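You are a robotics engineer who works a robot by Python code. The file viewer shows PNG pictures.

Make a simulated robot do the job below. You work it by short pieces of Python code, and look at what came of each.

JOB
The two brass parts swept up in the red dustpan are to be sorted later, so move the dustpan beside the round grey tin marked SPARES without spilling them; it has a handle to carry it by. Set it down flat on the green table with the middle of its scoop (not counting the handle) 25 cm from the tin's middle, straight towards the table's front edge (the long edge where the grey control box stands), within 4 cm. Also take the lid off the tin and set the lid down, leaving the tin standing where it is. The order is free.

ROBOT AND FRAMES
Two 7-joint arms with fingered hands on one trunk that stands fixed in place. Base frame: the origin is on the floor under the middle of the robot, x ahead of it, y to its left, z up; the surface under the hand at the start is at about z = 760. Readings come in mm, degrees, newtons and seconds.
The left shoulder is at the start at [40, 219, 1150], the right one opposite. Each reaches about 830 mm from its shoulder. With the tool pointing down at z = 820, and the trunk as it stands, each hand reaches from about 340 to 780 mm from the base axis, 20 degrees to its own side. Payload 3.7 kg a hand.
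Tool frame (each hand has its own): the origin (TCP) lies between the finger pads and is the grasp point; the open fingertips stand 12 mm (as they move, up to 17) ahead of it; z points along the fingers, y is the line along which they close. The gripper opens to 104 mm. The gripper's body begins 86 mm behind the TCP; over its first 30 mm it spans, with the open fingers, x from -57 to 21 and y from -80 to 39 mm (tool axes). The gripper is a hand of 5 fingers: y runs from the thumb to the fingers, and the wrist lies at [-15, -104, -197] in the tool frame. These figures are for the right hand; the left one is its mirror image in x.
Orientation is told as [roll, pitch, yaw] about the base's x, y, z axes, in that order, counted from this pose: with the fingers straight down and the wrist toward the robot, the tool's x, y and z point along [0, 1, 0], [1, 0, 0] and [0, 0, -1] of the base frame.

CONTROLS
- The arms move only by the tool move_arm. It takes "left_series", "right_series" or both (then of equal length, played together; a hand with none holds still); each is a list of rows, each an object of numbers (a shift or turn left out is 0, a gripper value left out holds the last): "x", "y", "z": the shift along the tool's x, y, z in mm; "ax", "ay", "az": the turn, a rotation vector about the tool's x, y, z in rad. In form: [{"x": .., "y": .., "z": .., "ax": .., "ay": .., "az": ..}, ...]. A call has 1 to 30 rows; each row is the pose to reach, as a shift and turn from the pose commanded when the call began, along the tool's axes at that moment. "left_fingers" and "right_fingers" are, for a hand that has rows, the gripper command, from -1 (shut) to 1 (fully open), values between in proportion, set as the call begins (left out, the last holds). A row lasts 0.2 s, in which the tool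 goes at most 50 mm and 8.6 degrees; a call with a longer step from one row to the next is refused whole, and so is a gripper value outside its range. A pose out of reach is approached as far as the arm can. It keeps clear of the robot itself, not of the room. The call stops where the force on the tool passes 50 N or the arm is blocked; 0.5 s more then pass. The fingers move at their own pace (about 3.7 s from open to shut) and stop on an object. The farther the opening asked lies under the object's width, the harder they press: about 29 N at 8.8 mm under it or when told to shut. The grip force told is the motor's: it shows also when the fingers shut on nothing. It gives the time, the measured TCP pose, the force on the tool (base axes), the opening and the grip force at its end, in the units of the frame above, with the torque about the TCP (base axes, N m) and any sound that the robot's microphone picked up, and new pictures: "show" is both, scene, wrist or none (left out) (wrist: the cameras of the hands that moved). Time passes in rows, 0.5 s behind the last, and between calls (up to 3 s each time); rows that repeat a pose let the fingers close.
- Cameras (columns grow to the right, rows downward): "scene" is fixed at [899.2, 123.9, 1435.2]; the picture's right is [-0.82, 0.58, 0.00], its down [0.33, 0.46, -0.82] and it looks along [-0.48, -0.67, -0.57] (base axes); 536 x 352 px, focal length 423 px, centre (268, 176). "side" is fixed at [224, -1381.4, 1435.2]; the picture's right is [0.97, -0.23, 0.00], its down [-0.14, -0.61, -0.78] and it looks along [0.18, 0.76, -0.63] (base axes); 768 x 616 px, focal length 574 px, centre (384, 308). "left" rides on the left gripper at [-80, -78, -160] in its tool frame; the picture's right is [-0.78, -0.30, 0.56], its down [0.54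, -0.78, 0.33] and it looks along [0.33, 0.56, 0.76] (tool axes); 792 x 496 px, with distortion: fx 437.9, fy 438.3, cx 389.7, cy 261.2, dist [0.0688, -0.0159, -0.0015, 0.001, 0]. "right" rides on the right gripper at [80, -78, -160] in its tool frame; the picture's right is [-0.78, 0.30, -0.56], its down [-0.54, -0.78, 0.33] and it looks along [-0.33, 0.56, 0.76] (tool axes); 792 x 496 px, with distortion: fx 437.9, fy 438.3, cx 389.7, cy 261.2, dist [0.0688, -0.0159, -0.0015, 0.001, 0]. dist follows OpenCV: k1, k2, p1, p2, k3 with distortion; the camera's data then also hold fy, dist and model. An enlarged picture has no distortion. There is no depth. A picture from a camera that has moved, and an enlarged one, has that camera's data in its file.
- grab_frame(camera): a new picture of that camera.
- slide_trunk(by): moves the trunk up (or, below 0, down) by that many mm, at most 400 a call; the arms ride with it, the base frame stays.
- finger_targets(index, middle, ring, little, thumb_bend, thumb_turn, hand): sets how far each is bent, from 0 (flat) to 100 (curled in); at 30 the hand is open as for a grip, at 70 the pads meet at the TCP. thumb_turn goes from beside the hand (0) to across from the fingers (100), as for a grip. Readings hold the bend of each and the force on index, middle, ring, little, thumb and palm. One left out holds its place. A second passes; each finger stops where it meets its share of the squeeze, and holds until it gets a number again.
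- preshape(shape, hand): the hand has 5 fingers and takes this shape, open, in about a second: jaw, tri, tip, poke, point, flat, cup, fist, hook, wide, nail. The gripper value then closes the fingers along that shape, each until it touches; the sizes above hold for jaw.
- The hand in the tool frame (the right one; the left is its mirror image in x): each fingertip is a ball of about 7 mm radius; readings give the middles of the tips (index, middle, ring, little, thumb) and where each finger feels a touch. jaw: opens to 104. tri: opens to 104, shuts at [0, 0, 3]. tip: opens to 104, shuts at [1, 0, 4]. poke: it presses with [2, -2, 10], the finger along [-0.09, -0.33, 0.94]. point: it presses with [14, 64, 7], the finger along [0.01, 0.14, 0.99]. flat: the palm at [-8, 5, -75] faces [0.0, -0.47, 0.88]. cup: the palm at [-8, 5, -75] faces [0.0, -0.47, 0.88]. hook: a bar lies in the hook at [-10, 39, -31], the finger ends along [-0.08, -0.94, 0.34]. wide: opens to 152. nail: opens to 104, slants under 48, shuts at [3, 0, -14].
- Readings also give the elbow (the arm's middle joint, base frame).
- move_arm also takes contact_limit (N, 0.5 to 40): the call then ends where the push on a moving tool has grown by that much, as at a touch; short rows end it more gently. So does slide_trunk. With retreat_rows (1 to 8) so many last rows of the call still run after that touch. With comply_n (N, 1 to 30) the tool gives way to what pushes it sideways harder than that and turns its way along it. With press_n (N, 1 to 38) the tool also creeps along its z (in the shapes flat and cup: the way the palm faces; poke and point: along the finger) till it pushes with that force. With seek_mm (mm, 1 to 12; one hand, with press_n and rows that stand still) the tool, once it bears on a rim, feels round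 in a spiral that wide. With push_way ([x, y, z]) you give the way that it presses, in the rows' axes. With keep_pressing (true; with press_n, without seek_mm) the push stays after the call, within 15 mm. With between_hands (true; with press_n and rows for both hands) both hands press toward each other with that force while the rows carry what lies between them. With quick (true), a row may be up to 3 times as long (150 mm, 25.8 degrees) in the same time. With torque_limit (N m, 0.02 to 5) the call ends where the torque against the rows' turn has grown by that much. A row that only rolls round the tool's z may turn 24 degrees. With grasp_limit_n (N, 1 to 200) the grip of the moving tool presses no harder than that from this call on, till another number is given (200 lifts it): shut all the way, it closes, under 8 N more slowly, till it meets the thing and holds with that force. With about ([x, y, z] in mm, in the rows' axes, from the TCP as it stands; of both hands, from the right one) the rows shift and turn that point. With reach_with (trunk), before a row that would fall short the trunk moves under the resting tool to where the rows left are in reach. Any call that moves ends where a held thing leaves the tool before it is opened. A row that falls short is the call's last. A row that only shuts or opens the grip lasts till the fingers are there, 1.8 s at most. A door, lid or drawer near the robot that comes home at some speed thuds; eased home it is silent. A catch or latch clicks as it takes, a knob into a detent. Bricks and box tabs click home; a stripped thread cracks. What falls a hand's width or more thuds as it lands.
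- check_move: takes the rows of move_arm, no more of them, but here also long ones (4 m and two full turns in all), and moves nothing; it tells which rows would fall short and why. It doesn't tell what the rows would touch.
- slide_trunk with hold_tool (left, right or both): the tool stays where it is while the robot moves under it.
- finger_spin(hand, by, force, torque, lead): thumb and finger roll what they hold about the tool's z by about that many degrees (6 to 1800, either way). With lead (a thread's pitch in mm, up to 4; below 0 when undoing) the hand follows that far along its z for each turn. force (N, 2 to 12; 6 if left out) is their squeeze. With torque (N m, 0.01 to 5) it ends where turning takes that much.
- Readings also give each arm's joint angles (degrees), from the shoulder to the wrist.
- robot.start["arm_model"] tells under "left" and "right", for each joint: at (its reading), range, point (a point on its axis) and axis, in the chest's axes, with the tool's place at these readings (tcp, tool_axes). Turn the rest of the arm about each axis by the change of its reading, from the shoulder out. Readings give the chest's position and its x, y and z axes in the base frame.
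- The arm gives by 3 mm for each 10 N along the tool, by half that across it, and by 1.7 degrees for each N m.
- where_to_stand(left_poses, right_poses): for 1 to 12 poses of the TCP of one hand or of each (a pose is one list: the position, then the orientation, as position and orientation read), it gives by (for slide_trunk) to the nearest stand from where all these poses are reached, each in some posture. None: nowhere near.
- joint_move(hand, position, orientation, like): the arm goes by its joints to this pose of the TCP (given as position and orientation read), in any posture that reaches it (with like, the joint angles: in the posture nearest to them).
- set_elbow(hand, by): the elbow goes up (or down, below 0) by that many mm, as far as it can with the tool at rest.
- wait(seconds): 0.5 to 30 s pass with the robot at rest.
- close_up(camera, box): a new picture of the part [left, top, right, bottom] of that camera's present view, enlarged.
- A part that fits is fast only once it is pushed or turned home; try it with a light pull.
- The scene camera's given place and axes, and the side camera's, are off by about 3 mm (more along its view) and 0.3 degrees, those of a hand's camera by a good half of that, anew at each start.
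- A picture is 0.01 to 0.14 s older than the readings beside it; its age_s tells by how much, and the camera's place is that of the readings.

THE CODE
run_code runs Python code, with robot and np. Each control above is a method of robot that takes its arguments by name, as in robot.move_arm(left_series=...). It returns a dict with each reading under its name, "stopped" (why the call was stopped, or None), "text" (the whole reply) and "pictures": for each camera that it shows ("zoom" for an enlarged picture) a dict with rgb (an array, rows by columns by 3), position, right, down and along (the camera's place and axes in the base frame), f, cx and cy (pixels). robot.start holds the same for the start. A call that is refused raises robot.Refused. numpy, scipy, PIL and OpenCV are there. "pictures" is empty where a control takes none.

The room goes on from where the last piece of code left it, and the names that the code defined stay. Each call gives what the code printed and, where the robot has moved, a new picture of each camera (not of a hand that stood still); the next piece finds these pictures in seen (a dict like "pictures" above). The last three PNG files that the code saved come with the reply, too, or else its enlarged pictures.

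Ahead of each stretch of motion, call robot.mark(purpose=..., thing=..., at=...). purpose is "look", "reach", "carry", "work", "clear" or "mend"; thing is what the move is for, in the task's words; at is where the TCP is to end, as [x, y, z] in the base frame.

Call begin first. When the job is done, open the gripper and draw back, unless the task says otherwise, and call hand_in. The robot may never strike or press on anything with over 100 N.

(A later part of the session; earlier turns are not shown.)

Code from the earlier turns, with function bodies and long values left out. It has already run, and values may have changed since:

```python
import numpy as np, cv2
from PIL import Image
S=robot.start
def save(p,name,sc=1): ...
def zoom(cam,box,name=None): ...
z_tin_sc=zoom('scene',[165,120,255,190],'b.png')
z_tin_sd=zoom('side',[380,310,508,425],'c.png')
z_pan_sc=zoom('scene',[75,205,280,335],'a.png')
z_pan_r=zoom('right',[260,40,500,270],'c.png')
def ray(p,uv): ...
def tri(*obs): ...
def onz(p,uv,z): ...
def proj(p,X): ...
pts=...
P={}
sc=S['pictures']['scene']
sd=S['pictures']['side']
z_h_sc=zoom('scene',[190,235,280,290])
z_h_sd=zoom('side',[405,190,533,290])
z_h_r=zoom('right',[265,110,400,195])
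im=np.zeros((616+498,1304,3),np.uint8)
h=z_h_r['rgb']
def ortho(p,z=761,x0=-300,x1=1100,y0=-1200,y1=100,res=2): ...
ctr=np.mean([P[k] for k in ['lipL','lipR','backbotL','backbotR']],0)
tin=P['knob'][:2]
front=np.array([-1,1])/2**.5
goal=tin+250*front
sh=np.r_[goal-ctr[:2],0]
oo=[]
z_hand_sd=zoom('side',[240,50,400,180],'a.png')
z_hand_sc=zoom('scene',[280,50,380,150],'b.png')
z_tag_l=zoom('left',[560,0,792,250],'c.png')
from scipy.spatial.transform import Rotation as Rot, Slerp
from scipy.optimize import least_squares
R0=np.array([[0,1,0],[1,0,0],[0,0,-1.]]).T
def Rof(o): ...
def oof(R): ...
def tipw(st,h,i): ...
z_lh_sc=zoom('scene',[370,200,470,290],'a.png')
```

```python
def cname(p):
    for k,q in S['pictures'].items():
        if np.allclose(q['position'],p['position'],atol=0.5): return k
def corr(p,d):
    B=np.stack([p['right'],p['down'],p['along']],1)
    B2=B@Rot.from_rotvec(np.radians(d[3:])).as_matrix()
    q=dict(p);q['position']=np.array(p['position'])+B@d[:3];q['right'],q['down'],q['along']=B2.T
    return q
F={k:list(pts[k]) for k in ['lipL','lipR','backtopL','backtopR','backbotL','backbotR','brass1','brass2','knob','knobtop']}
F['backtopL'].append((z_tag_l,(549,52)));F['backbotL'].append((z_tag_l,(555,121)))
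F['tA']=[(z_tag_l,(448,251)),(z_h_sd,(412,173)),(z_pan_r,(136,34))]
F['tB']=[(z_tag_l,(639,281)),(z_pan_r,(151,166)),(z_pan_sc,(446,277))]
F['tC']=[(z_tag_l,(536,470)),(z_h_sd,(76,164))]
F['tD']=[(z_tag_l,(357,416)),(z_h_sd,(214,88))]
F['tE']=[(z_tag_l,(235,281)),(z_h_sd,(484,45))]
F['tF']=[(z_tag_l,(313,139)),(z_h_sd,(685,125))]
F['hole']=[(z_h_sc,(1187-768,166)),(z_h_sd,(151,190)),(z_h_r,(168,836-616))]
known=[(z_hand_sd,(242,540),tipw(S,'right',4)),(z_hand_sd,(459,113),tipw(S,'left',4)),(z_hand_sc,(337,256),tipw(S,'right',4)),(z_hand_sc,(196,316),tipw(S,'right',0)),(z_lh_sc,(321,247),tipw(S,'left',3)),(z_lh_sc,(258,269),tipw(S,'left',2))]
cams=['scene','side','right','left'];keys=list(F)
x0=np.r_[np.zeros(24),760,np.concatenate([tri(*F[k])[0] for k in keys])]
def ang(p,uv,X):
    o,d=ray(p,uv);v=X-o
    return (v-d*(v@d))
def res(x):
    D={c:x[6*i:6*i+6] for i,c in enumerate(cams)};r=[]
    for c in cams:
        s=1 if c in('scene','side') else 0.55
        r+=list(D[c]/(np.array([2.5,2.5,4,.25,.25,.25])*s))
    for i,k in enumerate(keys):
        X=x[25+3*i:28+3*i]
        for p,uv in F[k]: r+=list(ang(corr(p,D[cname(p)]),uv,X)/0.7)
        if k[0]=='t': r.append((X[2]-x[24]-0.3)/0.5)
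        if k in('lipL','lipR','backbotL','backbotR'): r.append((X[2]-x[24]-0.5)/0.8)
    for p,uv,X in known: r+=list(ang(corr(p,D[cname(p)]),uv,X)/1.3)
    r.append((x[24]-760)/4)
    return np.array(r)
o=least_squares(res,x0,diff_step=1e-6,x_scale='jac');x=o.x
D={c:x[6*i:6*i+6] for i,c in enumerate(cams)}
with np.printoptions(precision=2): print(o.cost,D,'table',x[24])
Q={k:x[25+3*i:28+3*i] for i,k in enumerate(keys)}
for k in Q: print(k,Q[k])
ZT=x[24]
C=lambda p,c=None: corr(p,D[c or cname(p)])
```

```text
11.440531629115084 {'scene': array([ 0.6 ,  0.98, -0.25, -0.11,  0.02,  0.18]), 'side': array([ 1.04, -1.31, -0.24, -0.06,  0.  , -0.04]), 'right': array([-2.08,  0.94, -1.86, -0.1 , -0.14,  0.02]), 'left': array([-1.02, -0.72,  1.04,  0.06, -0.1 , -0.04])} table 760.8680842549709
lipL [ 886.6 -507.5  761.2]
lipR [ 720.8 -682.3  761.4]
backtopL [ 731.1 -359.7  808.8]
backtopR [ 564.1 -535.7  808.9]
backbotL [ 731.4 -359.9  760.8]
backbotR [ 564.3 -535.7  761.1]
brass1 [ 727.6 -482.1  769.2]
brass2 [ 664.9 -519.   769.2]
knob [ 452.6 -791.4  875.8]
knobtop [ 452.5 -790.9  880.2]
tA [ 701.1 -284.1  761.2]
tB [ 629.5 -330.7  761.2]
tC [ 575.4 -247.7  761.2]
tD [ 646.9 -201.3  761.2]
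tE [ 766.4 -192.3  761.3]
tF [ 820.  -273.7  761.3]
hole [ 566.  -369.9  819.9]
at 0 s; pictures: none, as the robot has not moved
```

```python
bm=(Q['backbotL']+Q['backbotR'])/2;lm=(Q['lipL']+Q['lipR'])/2
u=(bm-lm);u[2]=0;dep=np.linalg.norm(u);u/=dep;w=np.array([u[1],-u[0],0]);ez=np.array([0,0,1.])
print('dir',np.degrees(np.arctan2(u[1],u[0])),'depth',dep,'w',w*100,'bm',bm)
def redmask(p):
    r=p['rgb'].astype(float);return (r[...,0]>r[...,1]*1.25)&(r[...,0]>r[...,2]*1.2)
from scipy import ndimage as ni
views=[(C(p),ni.binary_fill_holes(redmask(p)).astype(float)) for p in (z_h_sc,z_h_sd,z_h_r)]
for s in range(30,115,8):
    c0=bm+u*s+ez*(44+s*0.09);rows=[]
    for p,m in views:
        d=c0-p['position'];n=np.cross(u,d);n/=np.linalg.norm(n)
        for sg in(1,-1):
            ts=np.arange(0,25,0.1);uv=proj(p,c0+sg*ts[:,None]*n)
            v=ni.map_coordinates(m,[uv[:,1]-.5,uv[:,0]-.5],order=1)
            i=np.argmax(v<0.5)
            if i>0: rows.append((sg*n@w,sg*n[2],ts[i]))
    rows=np.array(rows)
    f=lambda q:rows[:,0]*q[0]+rows[:,1]*q[1]+np.hypot(rows[:,0]*q[2],rows[:,1]*q[3])-rows[:,2]
    oo=least_squares(f,[0,0,12,10]);q=oo.x
    print(s,len(rows),'lat %.1f z %.1f halfw %.1f halfh %.1f'%(q[0],c0[2]+q[1],q[2],q[3]),oo.fun)
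# tin
p=C(z_tin_sd);dk=(Q['knob']-p['position'])@p['along'];print('knob dia',78*dk/p['f'],'stem',42*dk/p['f'])
def circ(c,r,z): t=np.linspace(0,2*np.pi,80);return np.stack([c[0]+r*np.cos(t),c[1]+r*np.sin(t),np.full(80,z)],1)
ims=[]
for pp in(z_tin_sd,z_tin_sc):
    im=pp['rgb'].astype(np.uint8).copy()
    for r,z in[(55,762),(57,838),(57,853),(10.6,876),(6,864)]:
        cv2.polylines(im,[(proj(C(pp),circ(Q['knob'],r,z))*16).astype(np.int32)],True,(255,0,0),1,cv2.LINE_AA,4)
    ims.append(im)
Image.fromarray(ims[0]).save('a.png');Image.fromarray(ims[1]).save('b.png')
```

```text
dir 136.6536212197914 depth 214.2970562095135 w [68.6 72.7  0. ] bm [ 647.8 -447.8  761. ]
30 4 lat 0.3 z 805.3 halfw 13.1 halfh 10.8 [0. 0. 0. 0.]
38 5 lat 0.4 z 806.0 halfw 13.2 halfh 11.3 [-0. -0. -0.  0.  0.]
46 6 lat 0.0 z 806.5 halfw 12.7 halfh 10.7 [-0.1 -0.1  0.   0.   0.   0. ]
54 6 lat 0.1 z 807.4 halfw 12.3 halfh 10.5 [ 0.  -0.1  0.2 -0.2 -0.2  0.2]
62 6 lat 0.2 z 808.0 halfw 12.4 halfh 11.7 [-0.1 -0.2  0.1 -0.  -0.   0.1]
70 6 lat 0.1 z 808.6 halfw 12.3 halfh 11.8 [-0.  -0.1  0.   0.   0.   0. ]
78 6 lat 0.1 z 809.1 halfw 12.2 halfh 10.5 [-0. -0.  0. -0. -0.  0.]
86 6 lat 0.1 z 810.2 halfw 11.6 halfh 10.7 [-0.  -0.2  0.2 -0.1 -0.1  0.2]
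94 6 lat 0.2 z 810.7 halfw 11.6 halfh 11.4 [-0.1 -0.1  0.1 -0.  -0.   0.1]
102 6 lat 0.2 z 811.4 halfw 11.6 halfh 10.7 [-0.1 -0.1  0.1 -0.  -0.   0.1]
110 6 lat 0.2 z 812.1 halfw 11.0 halfh 9.2 [-0. -0.  0.  0.  0.  0.]
knob dia 21.305813191313334 stem 11.472360949168719
at 0 s; pictures: a.png, b.png
```

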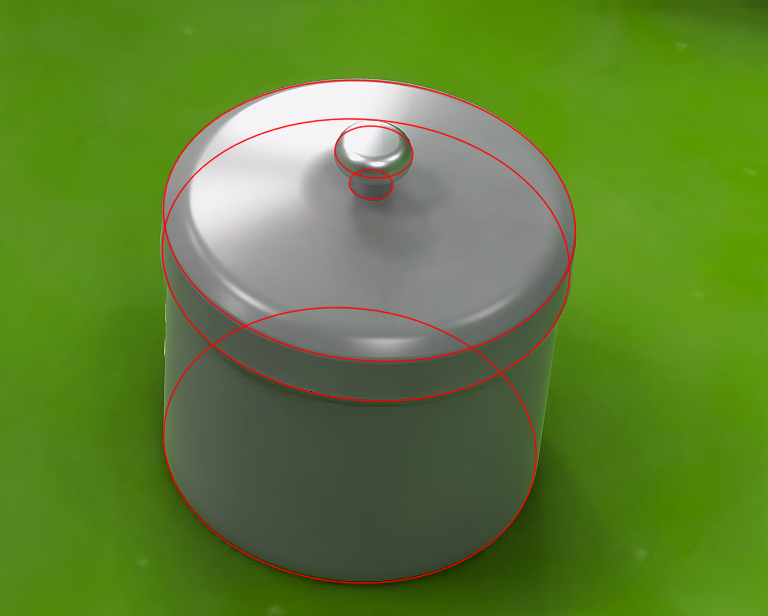

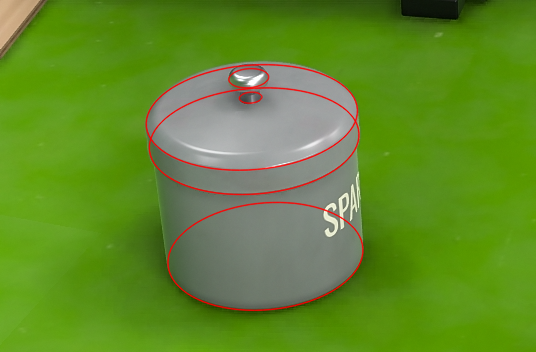

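```python
st=S
cmd=[np.array(S['right_position'],float),Rof(S['right_orientation'])]
def rows_of(poses,base=None):
    p0,Rb=base or cmd;out=[]
    for p,R in poses:
        d=Rb.T@(np.array(p)-p0);a=Rot.from_matrix(Rb.T@R).as_rotvec()
        out.append(dict(x=float(d[0]),y=float(d[1]),z=float(d[2]),ax=float(a[0]),ay=float(a[1]),az=float(a[2])))
    return out
def Rz(d): return Rot.from_euler('z',d,degrees=True).as_matrix()
def Rax(ax,d): return Rot.from_rotvec(np.array(ax,float)*np.radians(d)).as_matrix()
yawg=np.degrees(np.arctan2(w[1],w[0]))
tilt=4.9+9
Rg=Rax(w,tilt)@Rof([0,0,yawg])
if Rg[2,0]<0: Rg=Rax(w,-tilt)@Rof([0,0,yawg])
sg_=58
hp=bm+u*sg_;hp[2]=802.7+0.085*sg_
pg=hp+Rg[:,2]*6
print('grasp',pg,oof(Rg))
for n,t in [('idx',[6,19,5]),('mid',[-11,19,5]),('ring',[-27,19,1]),('lit',[-42,19,-12]),('th',[0,-19,3]),('body',[-58,0,-60])]:
    X=pg+Rg@np.array(t);s=(X-bm)@u;print(n,'s %.1f dz %.1f'%(s,X[2]-802.7-0.085*s))
ctr=(bm+lm)/2;tin=Q['knob'][:2].copy()
e1=[onz(C(sd),(a/2,b/2),ZT) for a,b in[(0,752),(695,312)]];e2=[onz(C(sc),(a/2.5,b/2.5),ZT) for a,b in[(1005,150),(1203,875)]]
print([np.degrees(np.arctan2(*(e[1]-e[0])[[1,0]])) for e in(e1,e2)])
goal=np.r_[tin+250*front,ZT];print('goal',goal)
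for dy in(0,-15,-30):
    Rp=Rz(dy)@Rg;pp=goal+Rz(dy)@(pg-ctr)
    Rk=Rof([0,0,-35]);pk=np.r_[tin,876]
    seq=[(pg+[0,0,70],Rg),(pg,Rg),(pg+[0,0,50],Rg),((pg+pp)/2+[0,30,50],Rz(dy/2)@Rg),(pp+[0,0,50],Rp),(pp,Rp),(pp+[0,0,100],Rp),(pk+[0,0,60],Rk),(pk,Rk),(pk+[0,0,50],Rk),([580,-660,920],Rk),([580,-660,799],Rk)]
    print(dy,pp,robot.check_move(right_series=rows_of(seq))['text'])
```

```text
grasp [ 604.6 -407.   801.8] [13.9  0.  46.7]
idx s 66.5 dz -10.0
mid s 50.0 dz -12.6
ring s 33.5 dz -11.2
lit s 15.8 dz -0.7
th s 60.2 dz -8.9
body s -11.3 dz 44.4
[np.float64(45.11960286128312), np.float64(44.988928480600315)]
goal [ 275.8 -614.6  760.9]
0 [ 154.7 -500.2  801.5] right hand would fall short: row 1, 2, 3, 9 (row 1: the arm is stretched; short by 11.0 mm and 2.0 degrees; another posture of the arm reaches the last pose; with reach_with the robot looks for a place from which the rows are in reach)
right fingertips at the last pose, as now bent (base frame): [[631.0, -687.0, 799.0], [623.0, -701.0, 798.0], [613.0, -715.0, 802.0], [603.0, -726.0, 821.0], [532.0, -625.0, 800.0]]
-15 [ 188.4 -472.8  801.5] right hand would fall short: row 1, 2, 3, 9 (row 1: the arm is stretched; short by 11.0 mm and 2.0 degrees; another posture of the arm reaches the last pose; with reach_with the robot looks for a place from which the rows are in reach)
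right fingertips at the last pose, as now bent (base frame): [[631.0, -687.0, 799.0], [623.0, -701.0, 798.0], [613.0, -715.0, 802.0], [603.0, -726.0, 821.0], [532.0, -625.0, 800.0]]
-30 [ 228.1 -455.   801.5] right hand would fall short: row 1, 2, 3, 9 (row 1: the arm is stretched; short by 11.0 mm and 2.0 degrees; another posture of the arm reaches the last pose; with reach_with the robot looks for a place from which the rows are in reach)
right fingertips at the last pose, as now bent (base frame): [[631.0, -687.0, 799.0], [623.0, -701.0, 798.0], [613.0, -715.0, 802.0], [603.0, -726.0, 821.0], [532.0, -625.0, 800.0]]
at 0 s; pictures: scene, side
```

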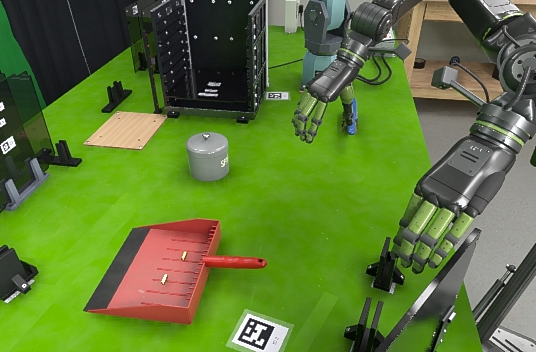

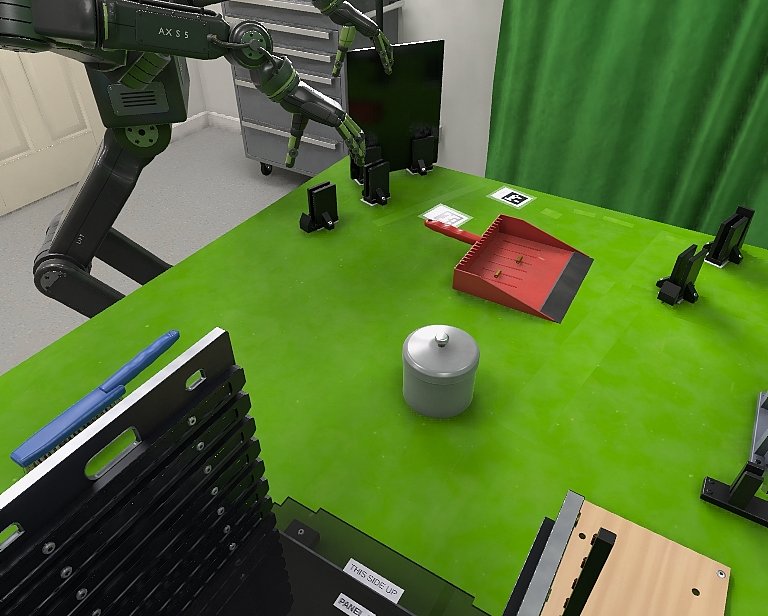

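```python
AM=S['arm_model']['right']
def fk(q,chest=None):
    cp=np.array(chest if chest is not None else S['chest position']);CA=np.array(S['chest axes']).T
    R=np.eye(3);t=np.zeros(3);J=[]
    for i in range(7):
        a=np.array(AM['axis'][i]);p=np.array(AM['point'][i]);J.append(cp+CA@(R@p+t))
        Ri=Rax(a/np.linalg.norm(a),q[i]-AM['at'][i]);t=t+R@(p-Ri@p);R=R@Ri
    return cp+CA@(R@np.array(AM['tcp'])+t),CA@R@np.array(AM['tool_axes']).T,J
for e in(2,10,20,30,40,50):
    q=list(AM['at']);q[3]=e;J=fk(q)[2];print(e,np.linalg.norm(J[5]-J[1]))
p_,R_,J=fk(AM['at']);SH=J[1];WO=R_.T@(J[5]-p_);print(SH,WO)
def grasp(tilt,s,d,yaw=0):
    R=Rax(w,tilt)@Rof([0,0,yawg+yaw]);h=bm+u*s;h[2]=802.7+0.085*s
    return h+R[:,2]*d,R
for tl in(0,4.9,8,11):
    p,R=grasp(tl,58,7);W=p+R@WO
    print(tl,oof(R),[round(np.linalg.norm(W-SH+[0,0,k])) for k in(0,50,100,140)],robot.check_move(right_series=rows_of([(p+[0,0,70],R),(p,R)]))['text'].split('\n')[0])
    print('   ',robot.where_to_stand(right_poses=[list(map(float,np.r_[p,oof(R)]))])['text'])
for yw,pt in[(-45,0),(-55,0),(-62,0),(-45,-6),(-55,-6)]:
    R=Rof([0,pt,yw]);p=np.r_[tin,876];W=p+R@WO
    print(yw,pt,[round(np.linalg.norm(W-SH+[0,0,k])) for k in(0,50,100,140)],robot.check_move(right_series=rows_of([(p+[0,0,50],R),(p,R)]))['text'].split('\n')[0])
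print('panel',tri((C(sd),(443,40)),(C(S['pictures']['left']),(186,129))),tri((C(sd),(346,50)),(C(sc),(477,229))))
```

```text
2 610.56214362862
10 611.1223853595583
20 607.6435194969058
30 599.5476155162768
40 586.8965926437173
50 569.7872479522762
[  39.8 -218.9 1150.5] [ -14.9 -104.5 -197.3]
0 [ 0.   0.  46.7] [595, 584, 578, 575] every row is in reach
    by: -100.0
4.9 [ 4.9  0.  46.7] [611, 600, 593, 591] every row is in reach
    by: None
8 [ 8.   0.  46.7] [621, 610, 603, 601] right hand would fall short: row 2 (row 2: joint 4 at its end (1 is at the shoulder); short by 24.0 mm and 0.0 degrees; the last pose is in reach with the trunk moved by -50.0 mm; with reach_with the robot looks for a place from which the rows are in reach)
    by: None
11 [11.   0.  46.7] [630, 620, 613, 610] right hand would fall short: row 1, 2 (row 1: the arm is stretched; short by 4.0 mm and 1.0 degrees; the last pose is in reach with the trunk moved by -100.0 mm; with reach_with the robot looks for a place from which the rows are in reach)
    by: None
-45 0 [611, 606, 606, 609] every row is in reach
-55 0 [606, 602, 602, 605] every row is in reach
-62 0 [605, 601, 601, 604] every row is in reach
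-45 -6 [593, 588, 586, 588] every row is in reach
-55 -6 [588, 583, 581, 583] every row is in reach
panel (array([ 695.4,   -3.3, 1082.7]), array([1.3, 1.3])) (array([ 456.9,  -46.5, 1082.8]), array([2.2, 2.2]))
at 0 s; pictures: scene, side
```

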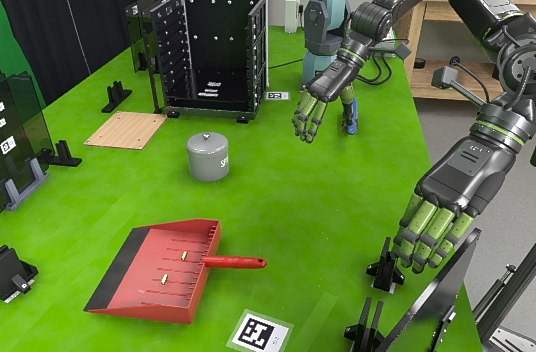

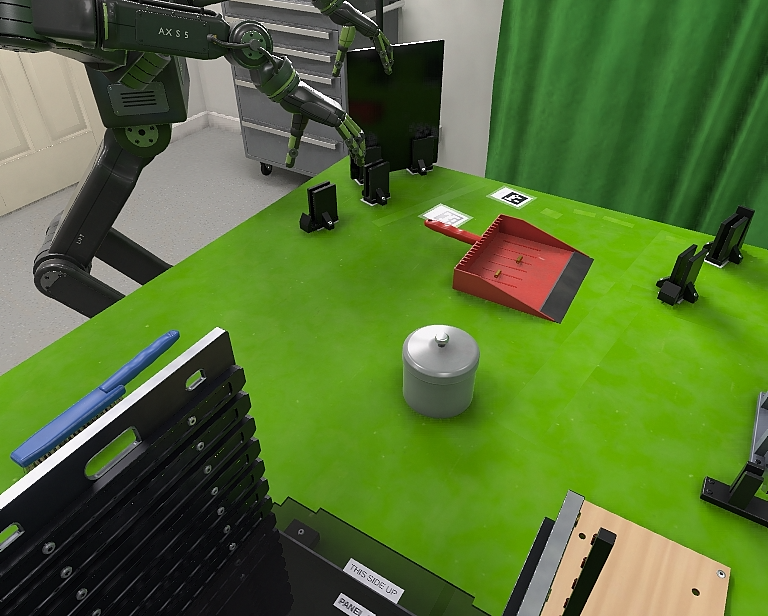

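```python
from math import comb
def bez(Ps,t):
    n=len(Ps)-1;return sum(comb(n,i)*((1-t)**(n-i)*t**i)[:,None]*np.array(Ps[i],float) for i in range(n+1))
def sm(t): t=np.clip(t,0,1);return t*t*(3-2*t)
def path(ctrl,R1,n,r0=0,r1=0.8,R_0=None):
    tt=np.linspace(0,1,600);X=bez(ctrl,tt);L=np.r_[0,np.cumsum(np.linalg.norm(np.diff(X,axis=0),axis=1))]
    k=np.arange(1,n+1)/n;s=sm(k)*L[-1]
    pos=np.stack([np.interp(s,L,X[:,j]) for j in range(3)],1)
    sl=Slerp([0,1],Rot.from_matrix([cmd[1] if R_0 is None else R_0,R1]))
    return list(zip(pos,sl(sm((k-r0)/(r1-r0))).as_matrix()))
def steps(poses):
    ps=[tuple(cmd)]+list(poses)
    return max(np.linalg.norm(b[0]-a[0]) for a,b in zip(ps,ps[1:])),max(np.degrees(Rot.from_matrix(a[1].T@b[1]).magnitude()) for a,b in zip(ps,ps[1:]))
def brief(r):
    for l in r['text'].split('\n'):
        if not l.startswith('left_') or l.startswith(('left_position','left_wrist_force')): print(l)
def go(poses,**kw):
    global st
    st=robot.move_arm(right_series=rows_of(poses),**kw)
    if st['stopped']: cmd[:]=[np.array(st['right_position'],float),Rof(st['right_orientation'])]
    else: cmd[:]=[np.array(poses[-1][0],float),poses[-1][1]]
    print('stopped:',st['stopped'],'aim',poses[-1][0],oof(poses[-1][1]));brief(st);return st
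pg,Rg=grasp(2,56,7.5)
ap=path([cmd[0],[540,-415,990],pg+[0,0,150],pg],Rg,18,0,0.72)
print(pg,steps(ap),np.linalg.norm(pg+Rg@WO-SH))
for p,R in ap[8:]:
    X=p+R@np.array([-11,42,5]);Y=p+R@np.array([0,-42,5])
    print(p,'finger s,lat,z',np.array([(X-bm)@u,(X-bm)@w,X[2]]),'thumb lat',round((Y-bm)@w))
print(robot.check_move(right_series=rows_of(ap))['text'])
```

```text
[ 606.9 -409.2  800. ] (np.float64(32.431104124549115), np.float64(5.392995016021227)) 603.4466866094645
[ 528.3 -417.4  966.8] finger s,lat,z [ 89.5 -20.7 961.4] thumb lat -101
[ 555.  -414.5  948.7] finger s,lat,z [ 75.1   1.  943.3] thumb lat -81
[ 576.3 -412.2  925.6] finger s,lat,z [ 63.5  18.2 920.2] thumb lat -65
[ 590.9 -410.7  899.4] finger s,lat,z [ 55.5  29.7 894. ] thumb lat -54
[ 599.5 -409.9  873.2] finger s,lat,z [ 50.4  36.4 867.8] thumb lat -48
[ 603.9 -409.4  849.2] finger s,lat,z [ 47.4  39.8 843.8] thumb lat -44
[ 606.  -409.2  828.9] finger s,lat,z [ 46.1  41.3 823.5] thumb lat -43
[ 606.7 -409.2  813.4] finger s,lat,z [ 45.6  41.9 808. ] thumb lat -42
[ 606.9 -409.2  803.5] finger s,lat,z [ 45.5  42.  798.1] thumb lat -42
[ 606.9 -409.2  800. ] finger s,lat,z [ 45.4  42.  794.6] thumb lat -42
every row is in reach
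right fingertips at the last pose, as now bent (base frame): [[643.0, -361.0, 799.0], [656.0, -372.0, 798.0], [668.0, -384.0, 801.0], [678.0, -396.0, 820.0], [567.0, -451.0, 800.0]]
at 0 s; pictures: scene, side
```

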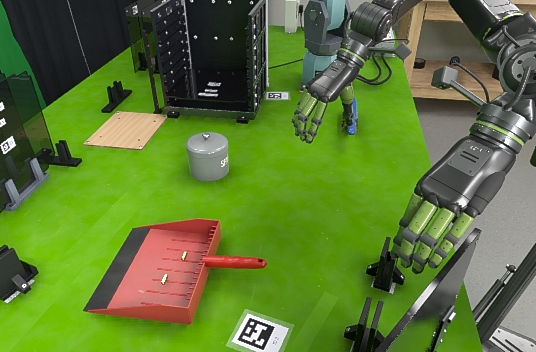

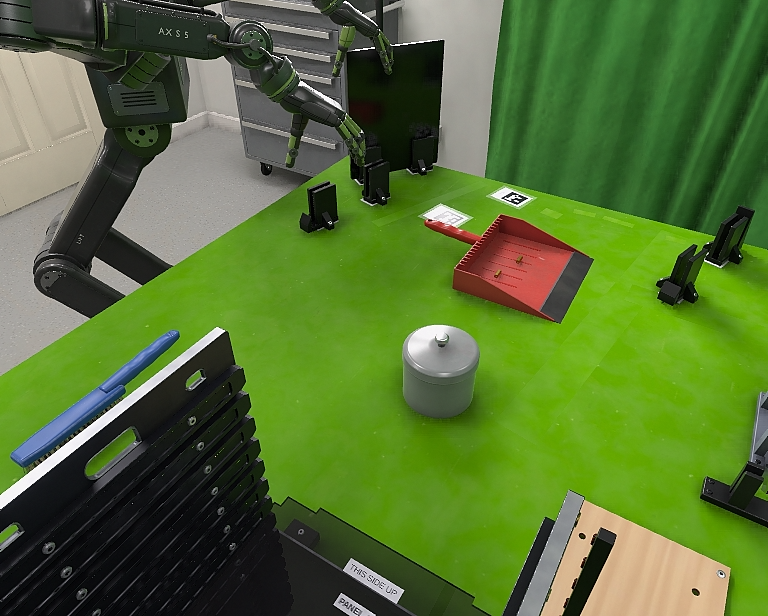

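```python
L=lambda v:[float(a) for a in v]
robot.mark(purpose='reach',thing="red dustpan's handle",at=L(pg))
go(ap,right_fingers=0.15)
def zoom(cam,box,name=None):
    p=robot.close_up(camera=cam,box=[int(b) for b in box])['pictures']['zoom']
    if name: save(p,name)
    return corr(p,D[cam])
za=zoom('scene',[170,200,300,300],'a.png');zb=zoom('side',[390,160,540,290],'b.png')
```

```text
stopped: None aim [ 606.9 -409.2  800. ] [ 2.   0.  46.7]
time: 4.6
left_position: [484.0, -90.2, 1051.2]
left_wrist_force: [0.1, 0.0, -0.2]
right_position: [606.3, -406.5, 802.0]
right_orientation: [2.0, -0.1, 46.6]
right_wrist_force: [0.0, -0.4, 1.0]
right_moment: [0.01, -0.02, 0.01]
right_grip_width: 60.7
right_grip_force: 0.1
right_shape: jaw
right_bend: [47.0, 47.0, 47.0, 47.0, 46.0, 100.0]
right_finger forces: [0.0, 0.0, 0.1, 0.0, 0.1, 0.0]
right_fingertips: [[6.2, 37.0, 3.8], [-11.2, 37.3, 3.4], [-26.6, 38.2, -0.4], [-41.8, 38.7, -11.8], [-1.8, -38.7, 2.6]]
right_joint angles: [59.0, 36.6, -31.5, 31.9, 80.4, -73.1, -68.7]
right_elbow: [273.1, -401.5, 1030.8]
right joints allow a turn about the tool's z of: [150.0, 0.0]
trunk travel left (down, up): [-387.0, 84.0]
chest position: [2.8, -2.0, 1149.6]
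chest axes: [[1.0, 0.0, -0.0027], [0.0, 1.0, 0.0021], [0.0027, -0.0021, 1.0]]
at 5 s; pictures: scene, right, side, a.png, b.png
```

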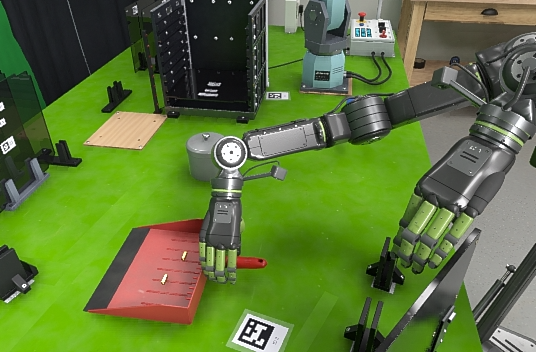

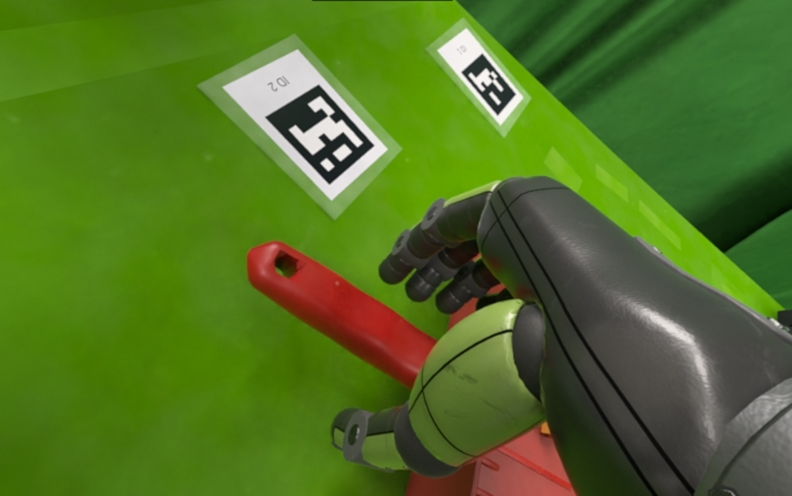

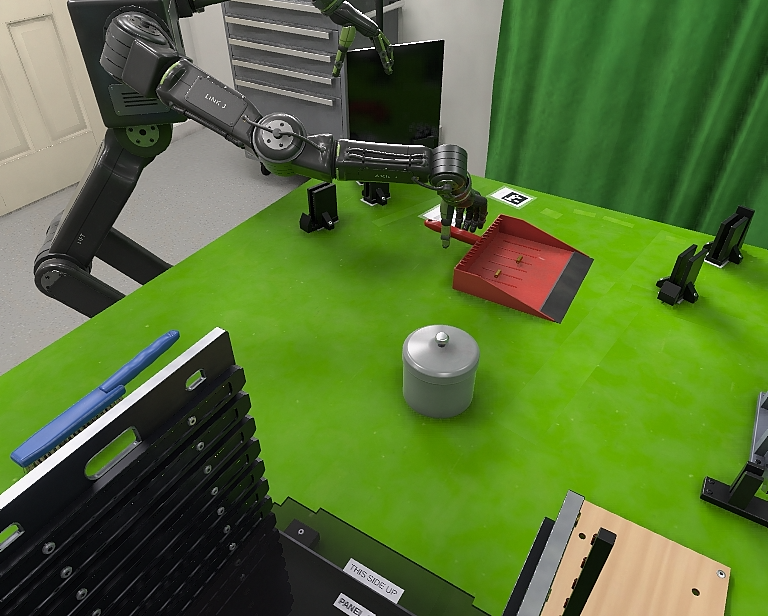

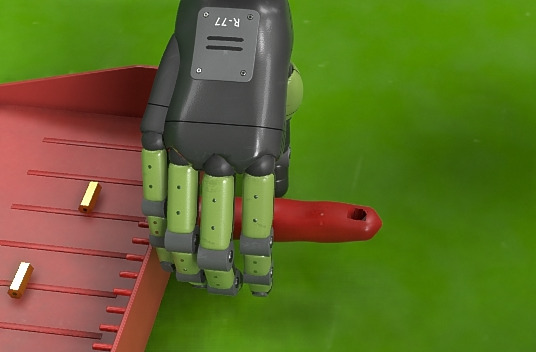

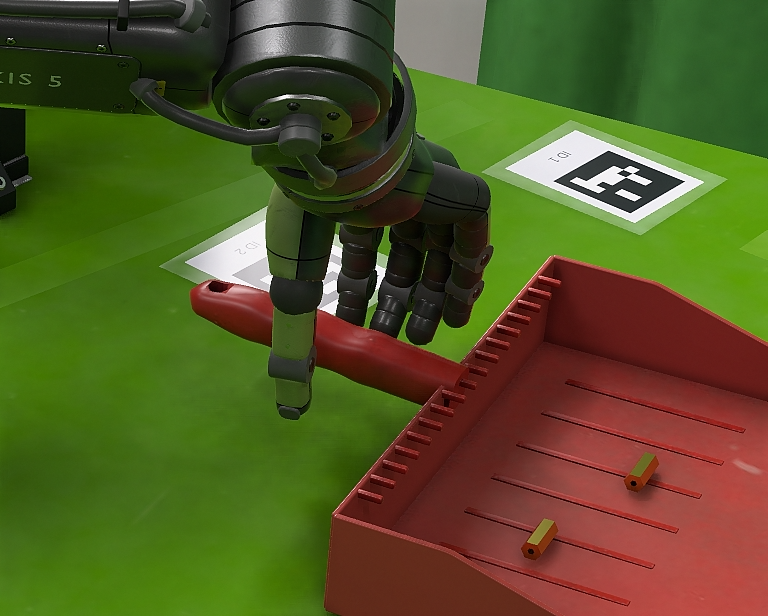

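```python
robot.mark(purpose='reach',thing="red dustpan's handle",at=L(pg))
go([(cmd[0].copy(),cmd[1])]*2,right_fingers=-1)
za=zoom('scene',[75,200,285,340],'a.png');zb=zoom('side',[410,190,605,340],'b.png');zc=zoom('right',[220,200,520,470],'c.png')
```

```text
stopped: None aim [ 606.9 -409.2  800. ] [ 2.   0.  46.7]
time: 7.2
left_position: [484.0, -90.1, 1051.2]
left_wrist_force: [-0.1, 0.3, 0.0]
right_position: [606.2, -406.6, 802.2]
right_orientation: [2.0, -0.1, 46.7]
right_wrist_force: [0.3, 0.4, 0.2]
right_mean force: [0.1, -0.02, 0.12]
right_moment: [0.0, 0.09, 0.18]
right_grip_width: 10.0
right_grip_force: 29.0
right_shape: jaw
right_bend: [65.0, 66.0, 66.0, 68.0, 62.0, 100.0]
right_finger forces: [16.4, 6.6, 3.6, 2.0, 28.3, 0.0]
right_fingertips: [[7.3, 12.3, 5.6], [-10.8, 11.7, 4.4], [-27.0, 11.0, 0.5], [-42.8, 10.5, -12.4], [1.3, -18.4, 2.7]]
right_touch: [[6.7, 8.0, 5.0], [-11.1, 7.9, 3.7], [-27.7, 6.7, 1.5], [-42.8, 6.9, -11.8], [0.2, -14.0, 2.8]]
right_joint angles: [59.1, 36.5, -31.6, 31.7, 80.4, -73.2, -69.0]
right_elbow: [271.3, -399.2, 1031.2]
right joints allow a turn about the tool's z of: [150.0, 0.0]
trunk travel left (down, up): [-387.0, 84.0]
chest position: [2.8, -1.8, 1149.6]
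chest axes: [[1.0, 0.0, -0.0028], [0.0, 1.0, 0.0019], [0.0028, -0.0019, 1.0]]
at 7 s; pictures: scene, right, side, a.png, b.png, c.png
```

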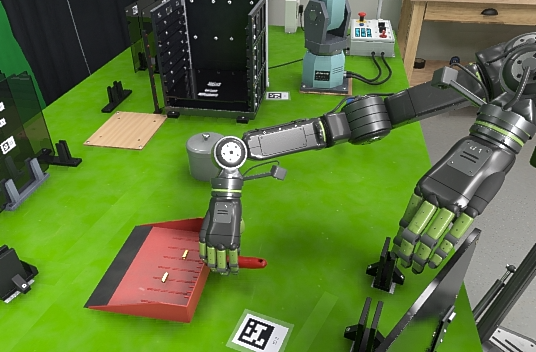

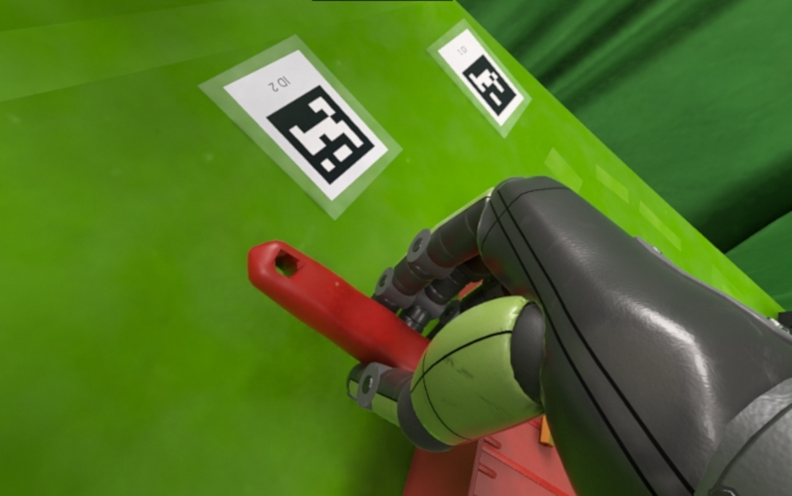

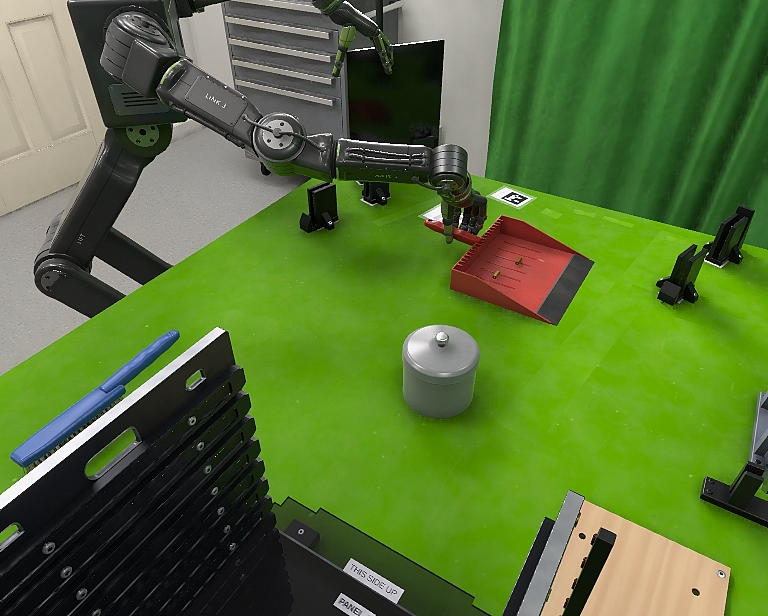

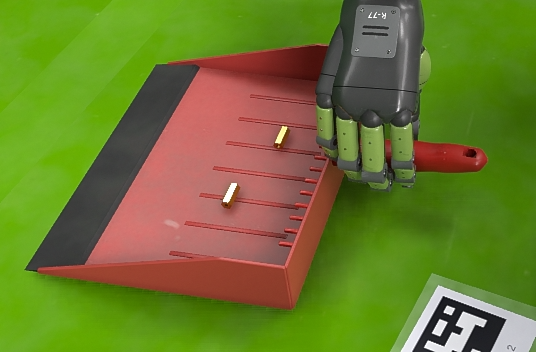

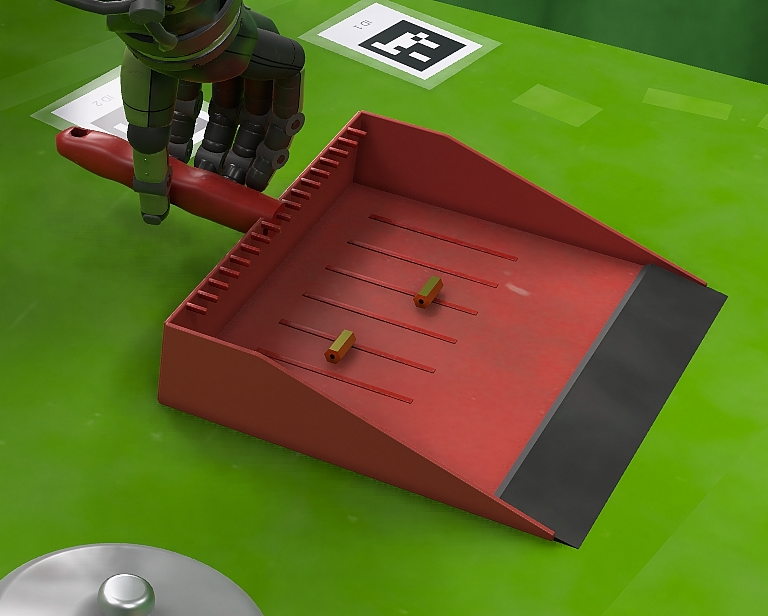

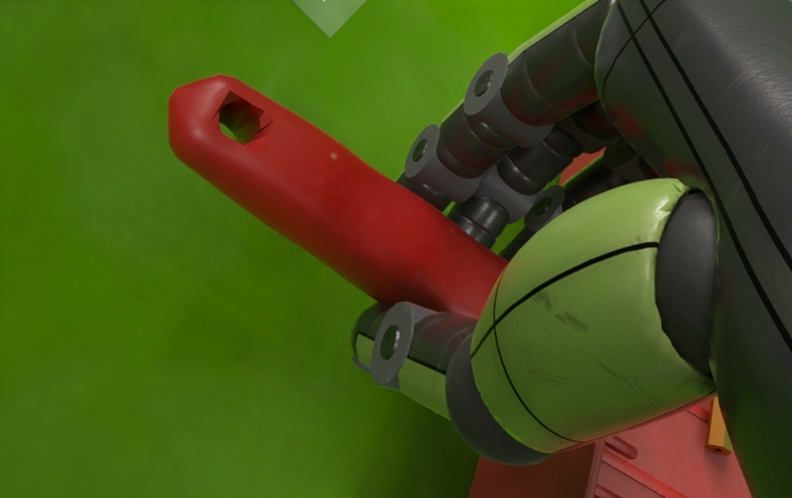

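```python
def panfit(obs):
    def f(x):
        R=Rot.from_rotvec(np.radians(x[3]*u+x[4]*w)).as_matrix();R=Rz(x[5])@R
        return np.concatenate([ang(p,uv,x[:3]+R@(Q[k]-ctr)) for k,p,uv in obs])
    o=least_squares(f,np.r_[ctr,0,0,0]);x=o.x
    R=Rz(x[5])@Rot.from_rotvec(np.radians(x[3]*u+x[4]*w)).as_matrix()
    print('centre',x[:3],'roll,pitch(lip down +),yaw',x[3:],'max res %.1f'%abs(o.fun).max(),'corner z',[round(float((x[:3]+R@(Q[k]-ctr))[2]),1) for k in['lipL','lipR','backbotL','backbotR']])
    return x[:3],R
c_,Rp_=panfit([('lipL',za,(25,270)),('lipR',za,(156,64)),('backtopL',za,(286,267)),('backbotL',za,(292,310)),('hole',za,(470,153)),('lipL',zb,(728,295)),('lipR',zb,(578,548)),('backtopL',zb,(360,110)),('backtopR',zb,(166,323)),('backbotR',zb,(159,402)),('hole',zb,(79,132))])
robot.mark(purpose='carry',thing='red dustpan',at=L(goal+(pg-ctr)))
p0=cmd[0].copy();p1=p0+np.array([-12,4,45])
go(path([p0,p0+[0,0,25],p1],cmd[1],8)+[(p1,cmd[1])])
za=zoom('scene',[70,180,290,330],'a.png');zb=zoom('side',[405,170,605,325],'b.png');zc=zoom('right',[220,200,520,470],'c.png')
```

```text
centre [ 721.6 -525.4  761.1] roll,pitch(lip down +),yaw [-0.  -0.  -1.6] max res 0.7 corner z [761.4, 761.4, 760.8, 761.0]
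stopped: None aim [ 594.9 -405.2  845. ] [ 2.   0.  46.7]
time: 9.1
left_position: [484.2, -90.2, 1051.0]
left_wrist_force: [-0.3, 0.1, -0.4]
right_position: [594.6, -402.2, 848.4]
right_orientation: [2.2, -0.2, 46.6]
right_wrist_force: [0.4, 0.4, -1.5]
right_moment: [0.06, 0.04, 0.03]
right_grip_width: 10.2
right_grip_force: 29.0
right_shape: jaw
right_bend: [65.0, 66.0, 67.0, 70.0, 62.0, 100.0]
right_finger forces: [18.3, 6.3, 3.4, 0.1, 27.9, 0.0]
right_fingertips: [[5.3, 12.1, 4.6], [-10.8, 11.7, 4.4], [-27.1, 11.5, 0.9], [-42.3, 9.2, -13.0], [1.3, -18.4, 2.7]]
right_touch: [[5.0, 8.8, 3.7], [-11.5, 8.0, 3.9], [-26.8, 6.8, 1.5], -, [0.4, -14.1, 2.7]]
right_joint angles: [56.7, 42.8, -32.9, 47.0, 82.6, -76.3, -58.4]
right_elbow: [251.0, -424.8, 1032.4]
right joints allow a turn about the tool's z of: [160.0, -10.0]
trunk travel left (down, up): [-387.0, 84.0]
chest position: [5.0, -2.9, 1149.5]
chest axes: [[1.0, 0.0, -0.003], [0.0, 1.0, 0.0023], [0.003, -0.0023, 1.0]]
at 9 s; pictures: scene, right, side, a.png, b.png, c.png
```

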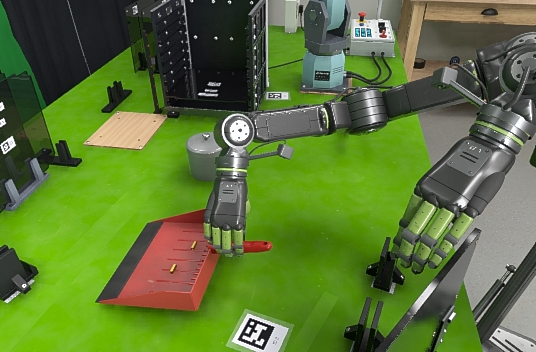

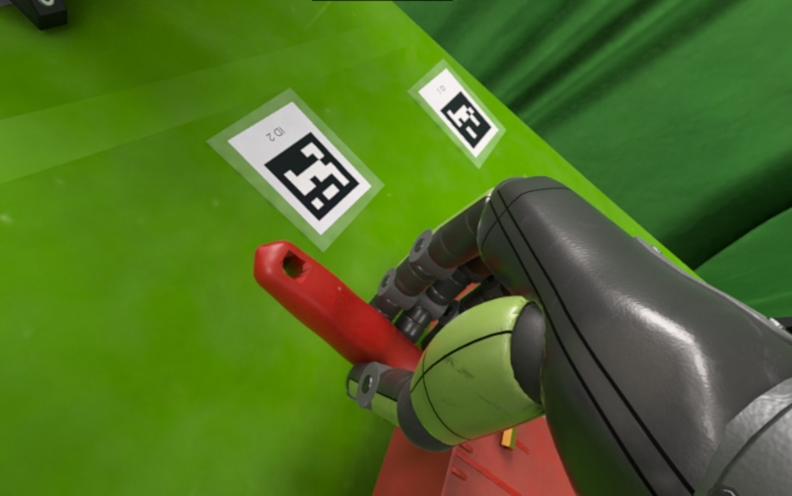

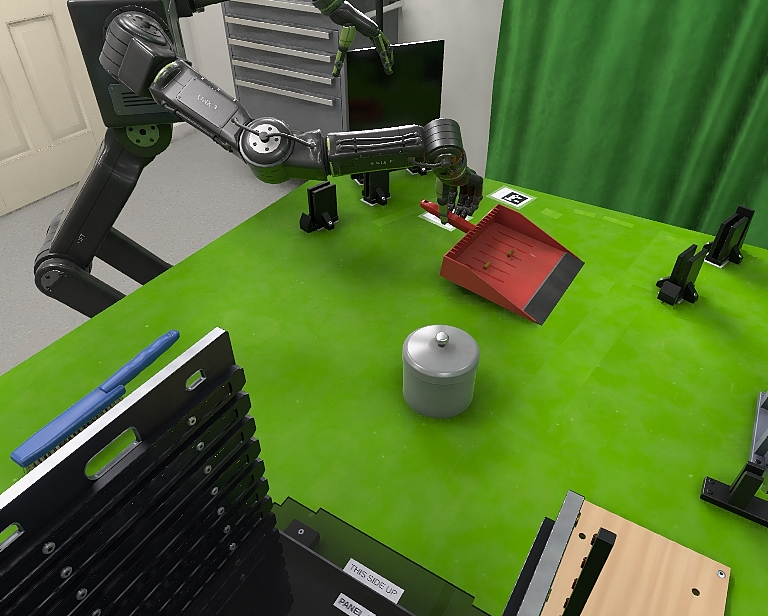

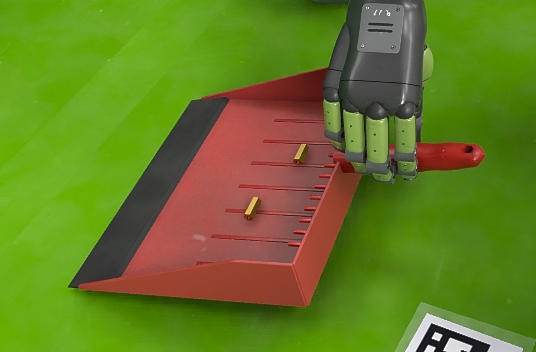

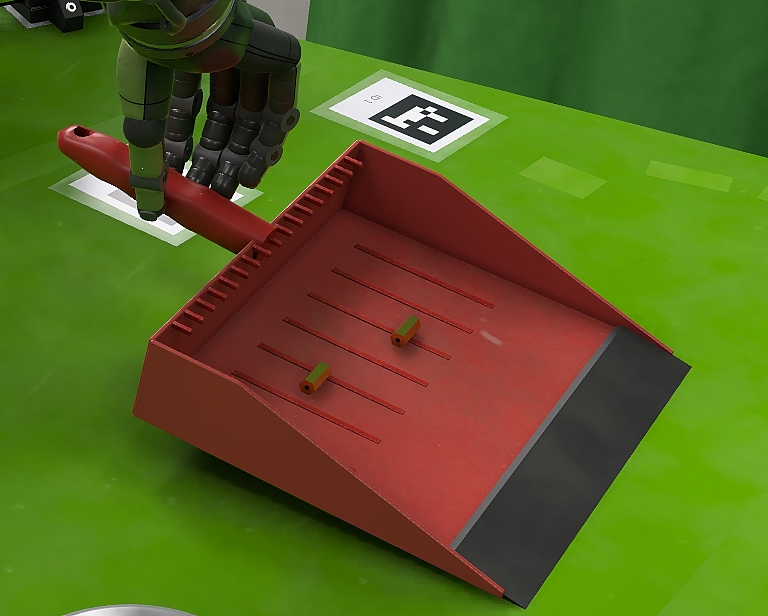

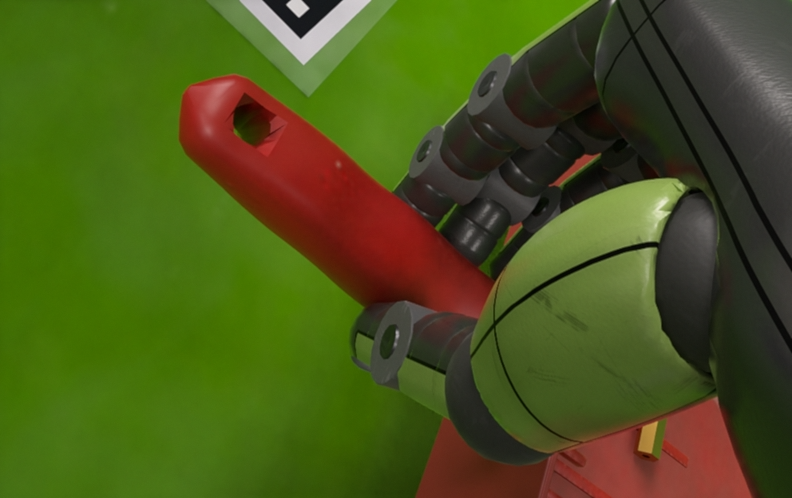

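```python
c_,Rp_=panfit([('lipL',za,(68,287)),('lipR',za,(191,100)),('backtopL',za,(294,265)),('backbotL',za,(307,307)),('hole',za,(468,149)),('lipL',zb,(691,367)),('lipR',zb,(526,608)),('backtopL',zb,(358,140)),('backtopR',zb,(150,341)),('backbotR',zb,(134,413)),('hole',zb,(82,132))])
r=robot.wait(seconds=1.0);brief(r)
```

```text
centre [ 700.4 -520.   775.7] roll,pitch(lip down +),yaw [ 0.1  7.7 -3.3] max res 0.6 corner z [761.3, 761.9, 789.6, 790.3]
time: 10.1
left_position: [484.3, -90.2, 1051.1]
left_wrist_force: [0.2, 0.2, -0.2]
right_position: [594.7, -402.0, 848.4]
right_orientation: [2.2, -0.2, 46.7]
right_wrist_force: [0.8, -0.5, -1.5]
right_mean force: [-0.09, 0.06, -1.67]
right_moment: [0.05, 0.03, 0.04]
right_grip_width: 10.2
right_grip_force: 28.9
right_shape: jaw
right_bend: [65.0, 66.0, 67.0, 70.0, 62.0, 100.0]
right_finger forces: [18.3, 6.3, 3.4, 0.0, 27.9, 0.0]
right_fingertips: [[5.3, 12.1, 4.6], [-10.8, 11.7, 4.4], [-27.1, 11.5, 0.9], [-42.3, 9.2, -13.0], [1.3, -18.4, 2.7]]
right_touch: [[4.5, 9.0, 3.9], [-10.8, 7.4, 3.6], [-27.1, 7.1, 0.4], -, [0.2, -14.0, 3.1]]
right_joint angles: [56.8, 42.7, -32.9, 46.9, 82.6, -76.3, -58.4]
right_elbow: [250.4, -425.4, 1034.9]
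trunk travel left (down, up): [-387.0, 84.0]
chest position: [5.0, -2.9, 1149.5]
chest axes: [[1.0, 0.0, -0.003], [0.0, 1.0, 0.0023], [0.003, -0.0023, 1.0]]
at 10 s; pictures: scene, side
```

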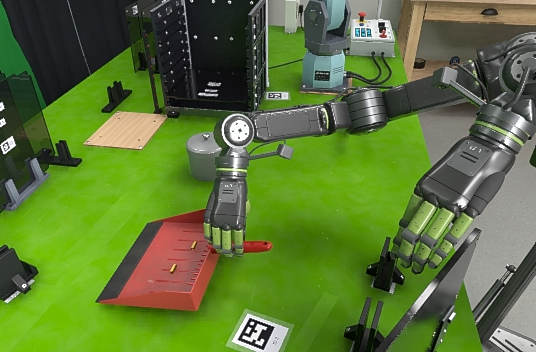

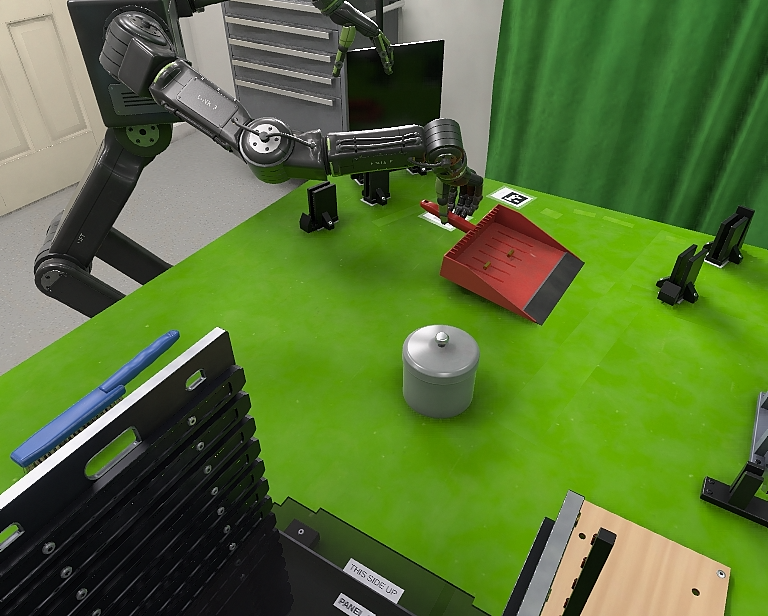

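```python
def tool(st): return np.array(st['right_position'],float),Rof(st['right_orientation'])
def hax(s): h=bm+u*s;h[2]=802.7+0.085*s;return h
def handle_in_tool(c_,Rp_,st):
    p,R=tool(st)
    for s in(0,15,30,45,60,75,113): print(s,R.T@(c_+Rp_@(hax(s)-ctr)-p))
handle_in_tool(c_,Rp_,r)
def overlay(pp,st,c_=None,Rp_=None,name='a.png'):
    im=pp['rgb'].astype(np.uint8).copy()
    for i in range(5):
        X=tipw(st,'right',i);uv=proj(pp,X)[0];rad=7*pp['f']/((X-pp['position'])@pp['along'])
        cv2.circle(im,(int(uv[0]),int(uv[1])),int(rad),(0,255,255),1,cv2.LINE_AA)
    if c_ is not None:
        for s in(0,30,60,90,120):
            t=np.linspace(0,2*np.pi,40)[:,None];X=hax(s)+12.4*np.cos(t)*w+11*np.sin(t)*ez
            cv2.polylines(im,[(proj(pp,c_+(X-ctr)@Rp_.T)*16).astype(np.int32)],True,(255,255,0),1,cv2.LINE_AA,4)
    Image.fromarray(im).save(name)
z1=zoom('side',[400,150,528,253]);z2=zoom('scene',[190,205,280,265])
overlay(z1,r,c_,Rp_,'a.png');overlay(z2,r,c_,Rp_,'b.png');overlay(zc,r,c_,Rp_,'c.png')
```

```text
0 [-58.   -7.5  14.9]
15 [-43.2  -6.6  12.2]
30 [-28.4  -5.7   9.5]
45 [-13.7  -4.9   6.8]
60 [ 1.1 -4.   4.1]
75 [15.9 -3.1  1.4]
113 [53.4 -0.9 -5.5]
at 10 s; pictures: a.png, b.png, c.png
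```

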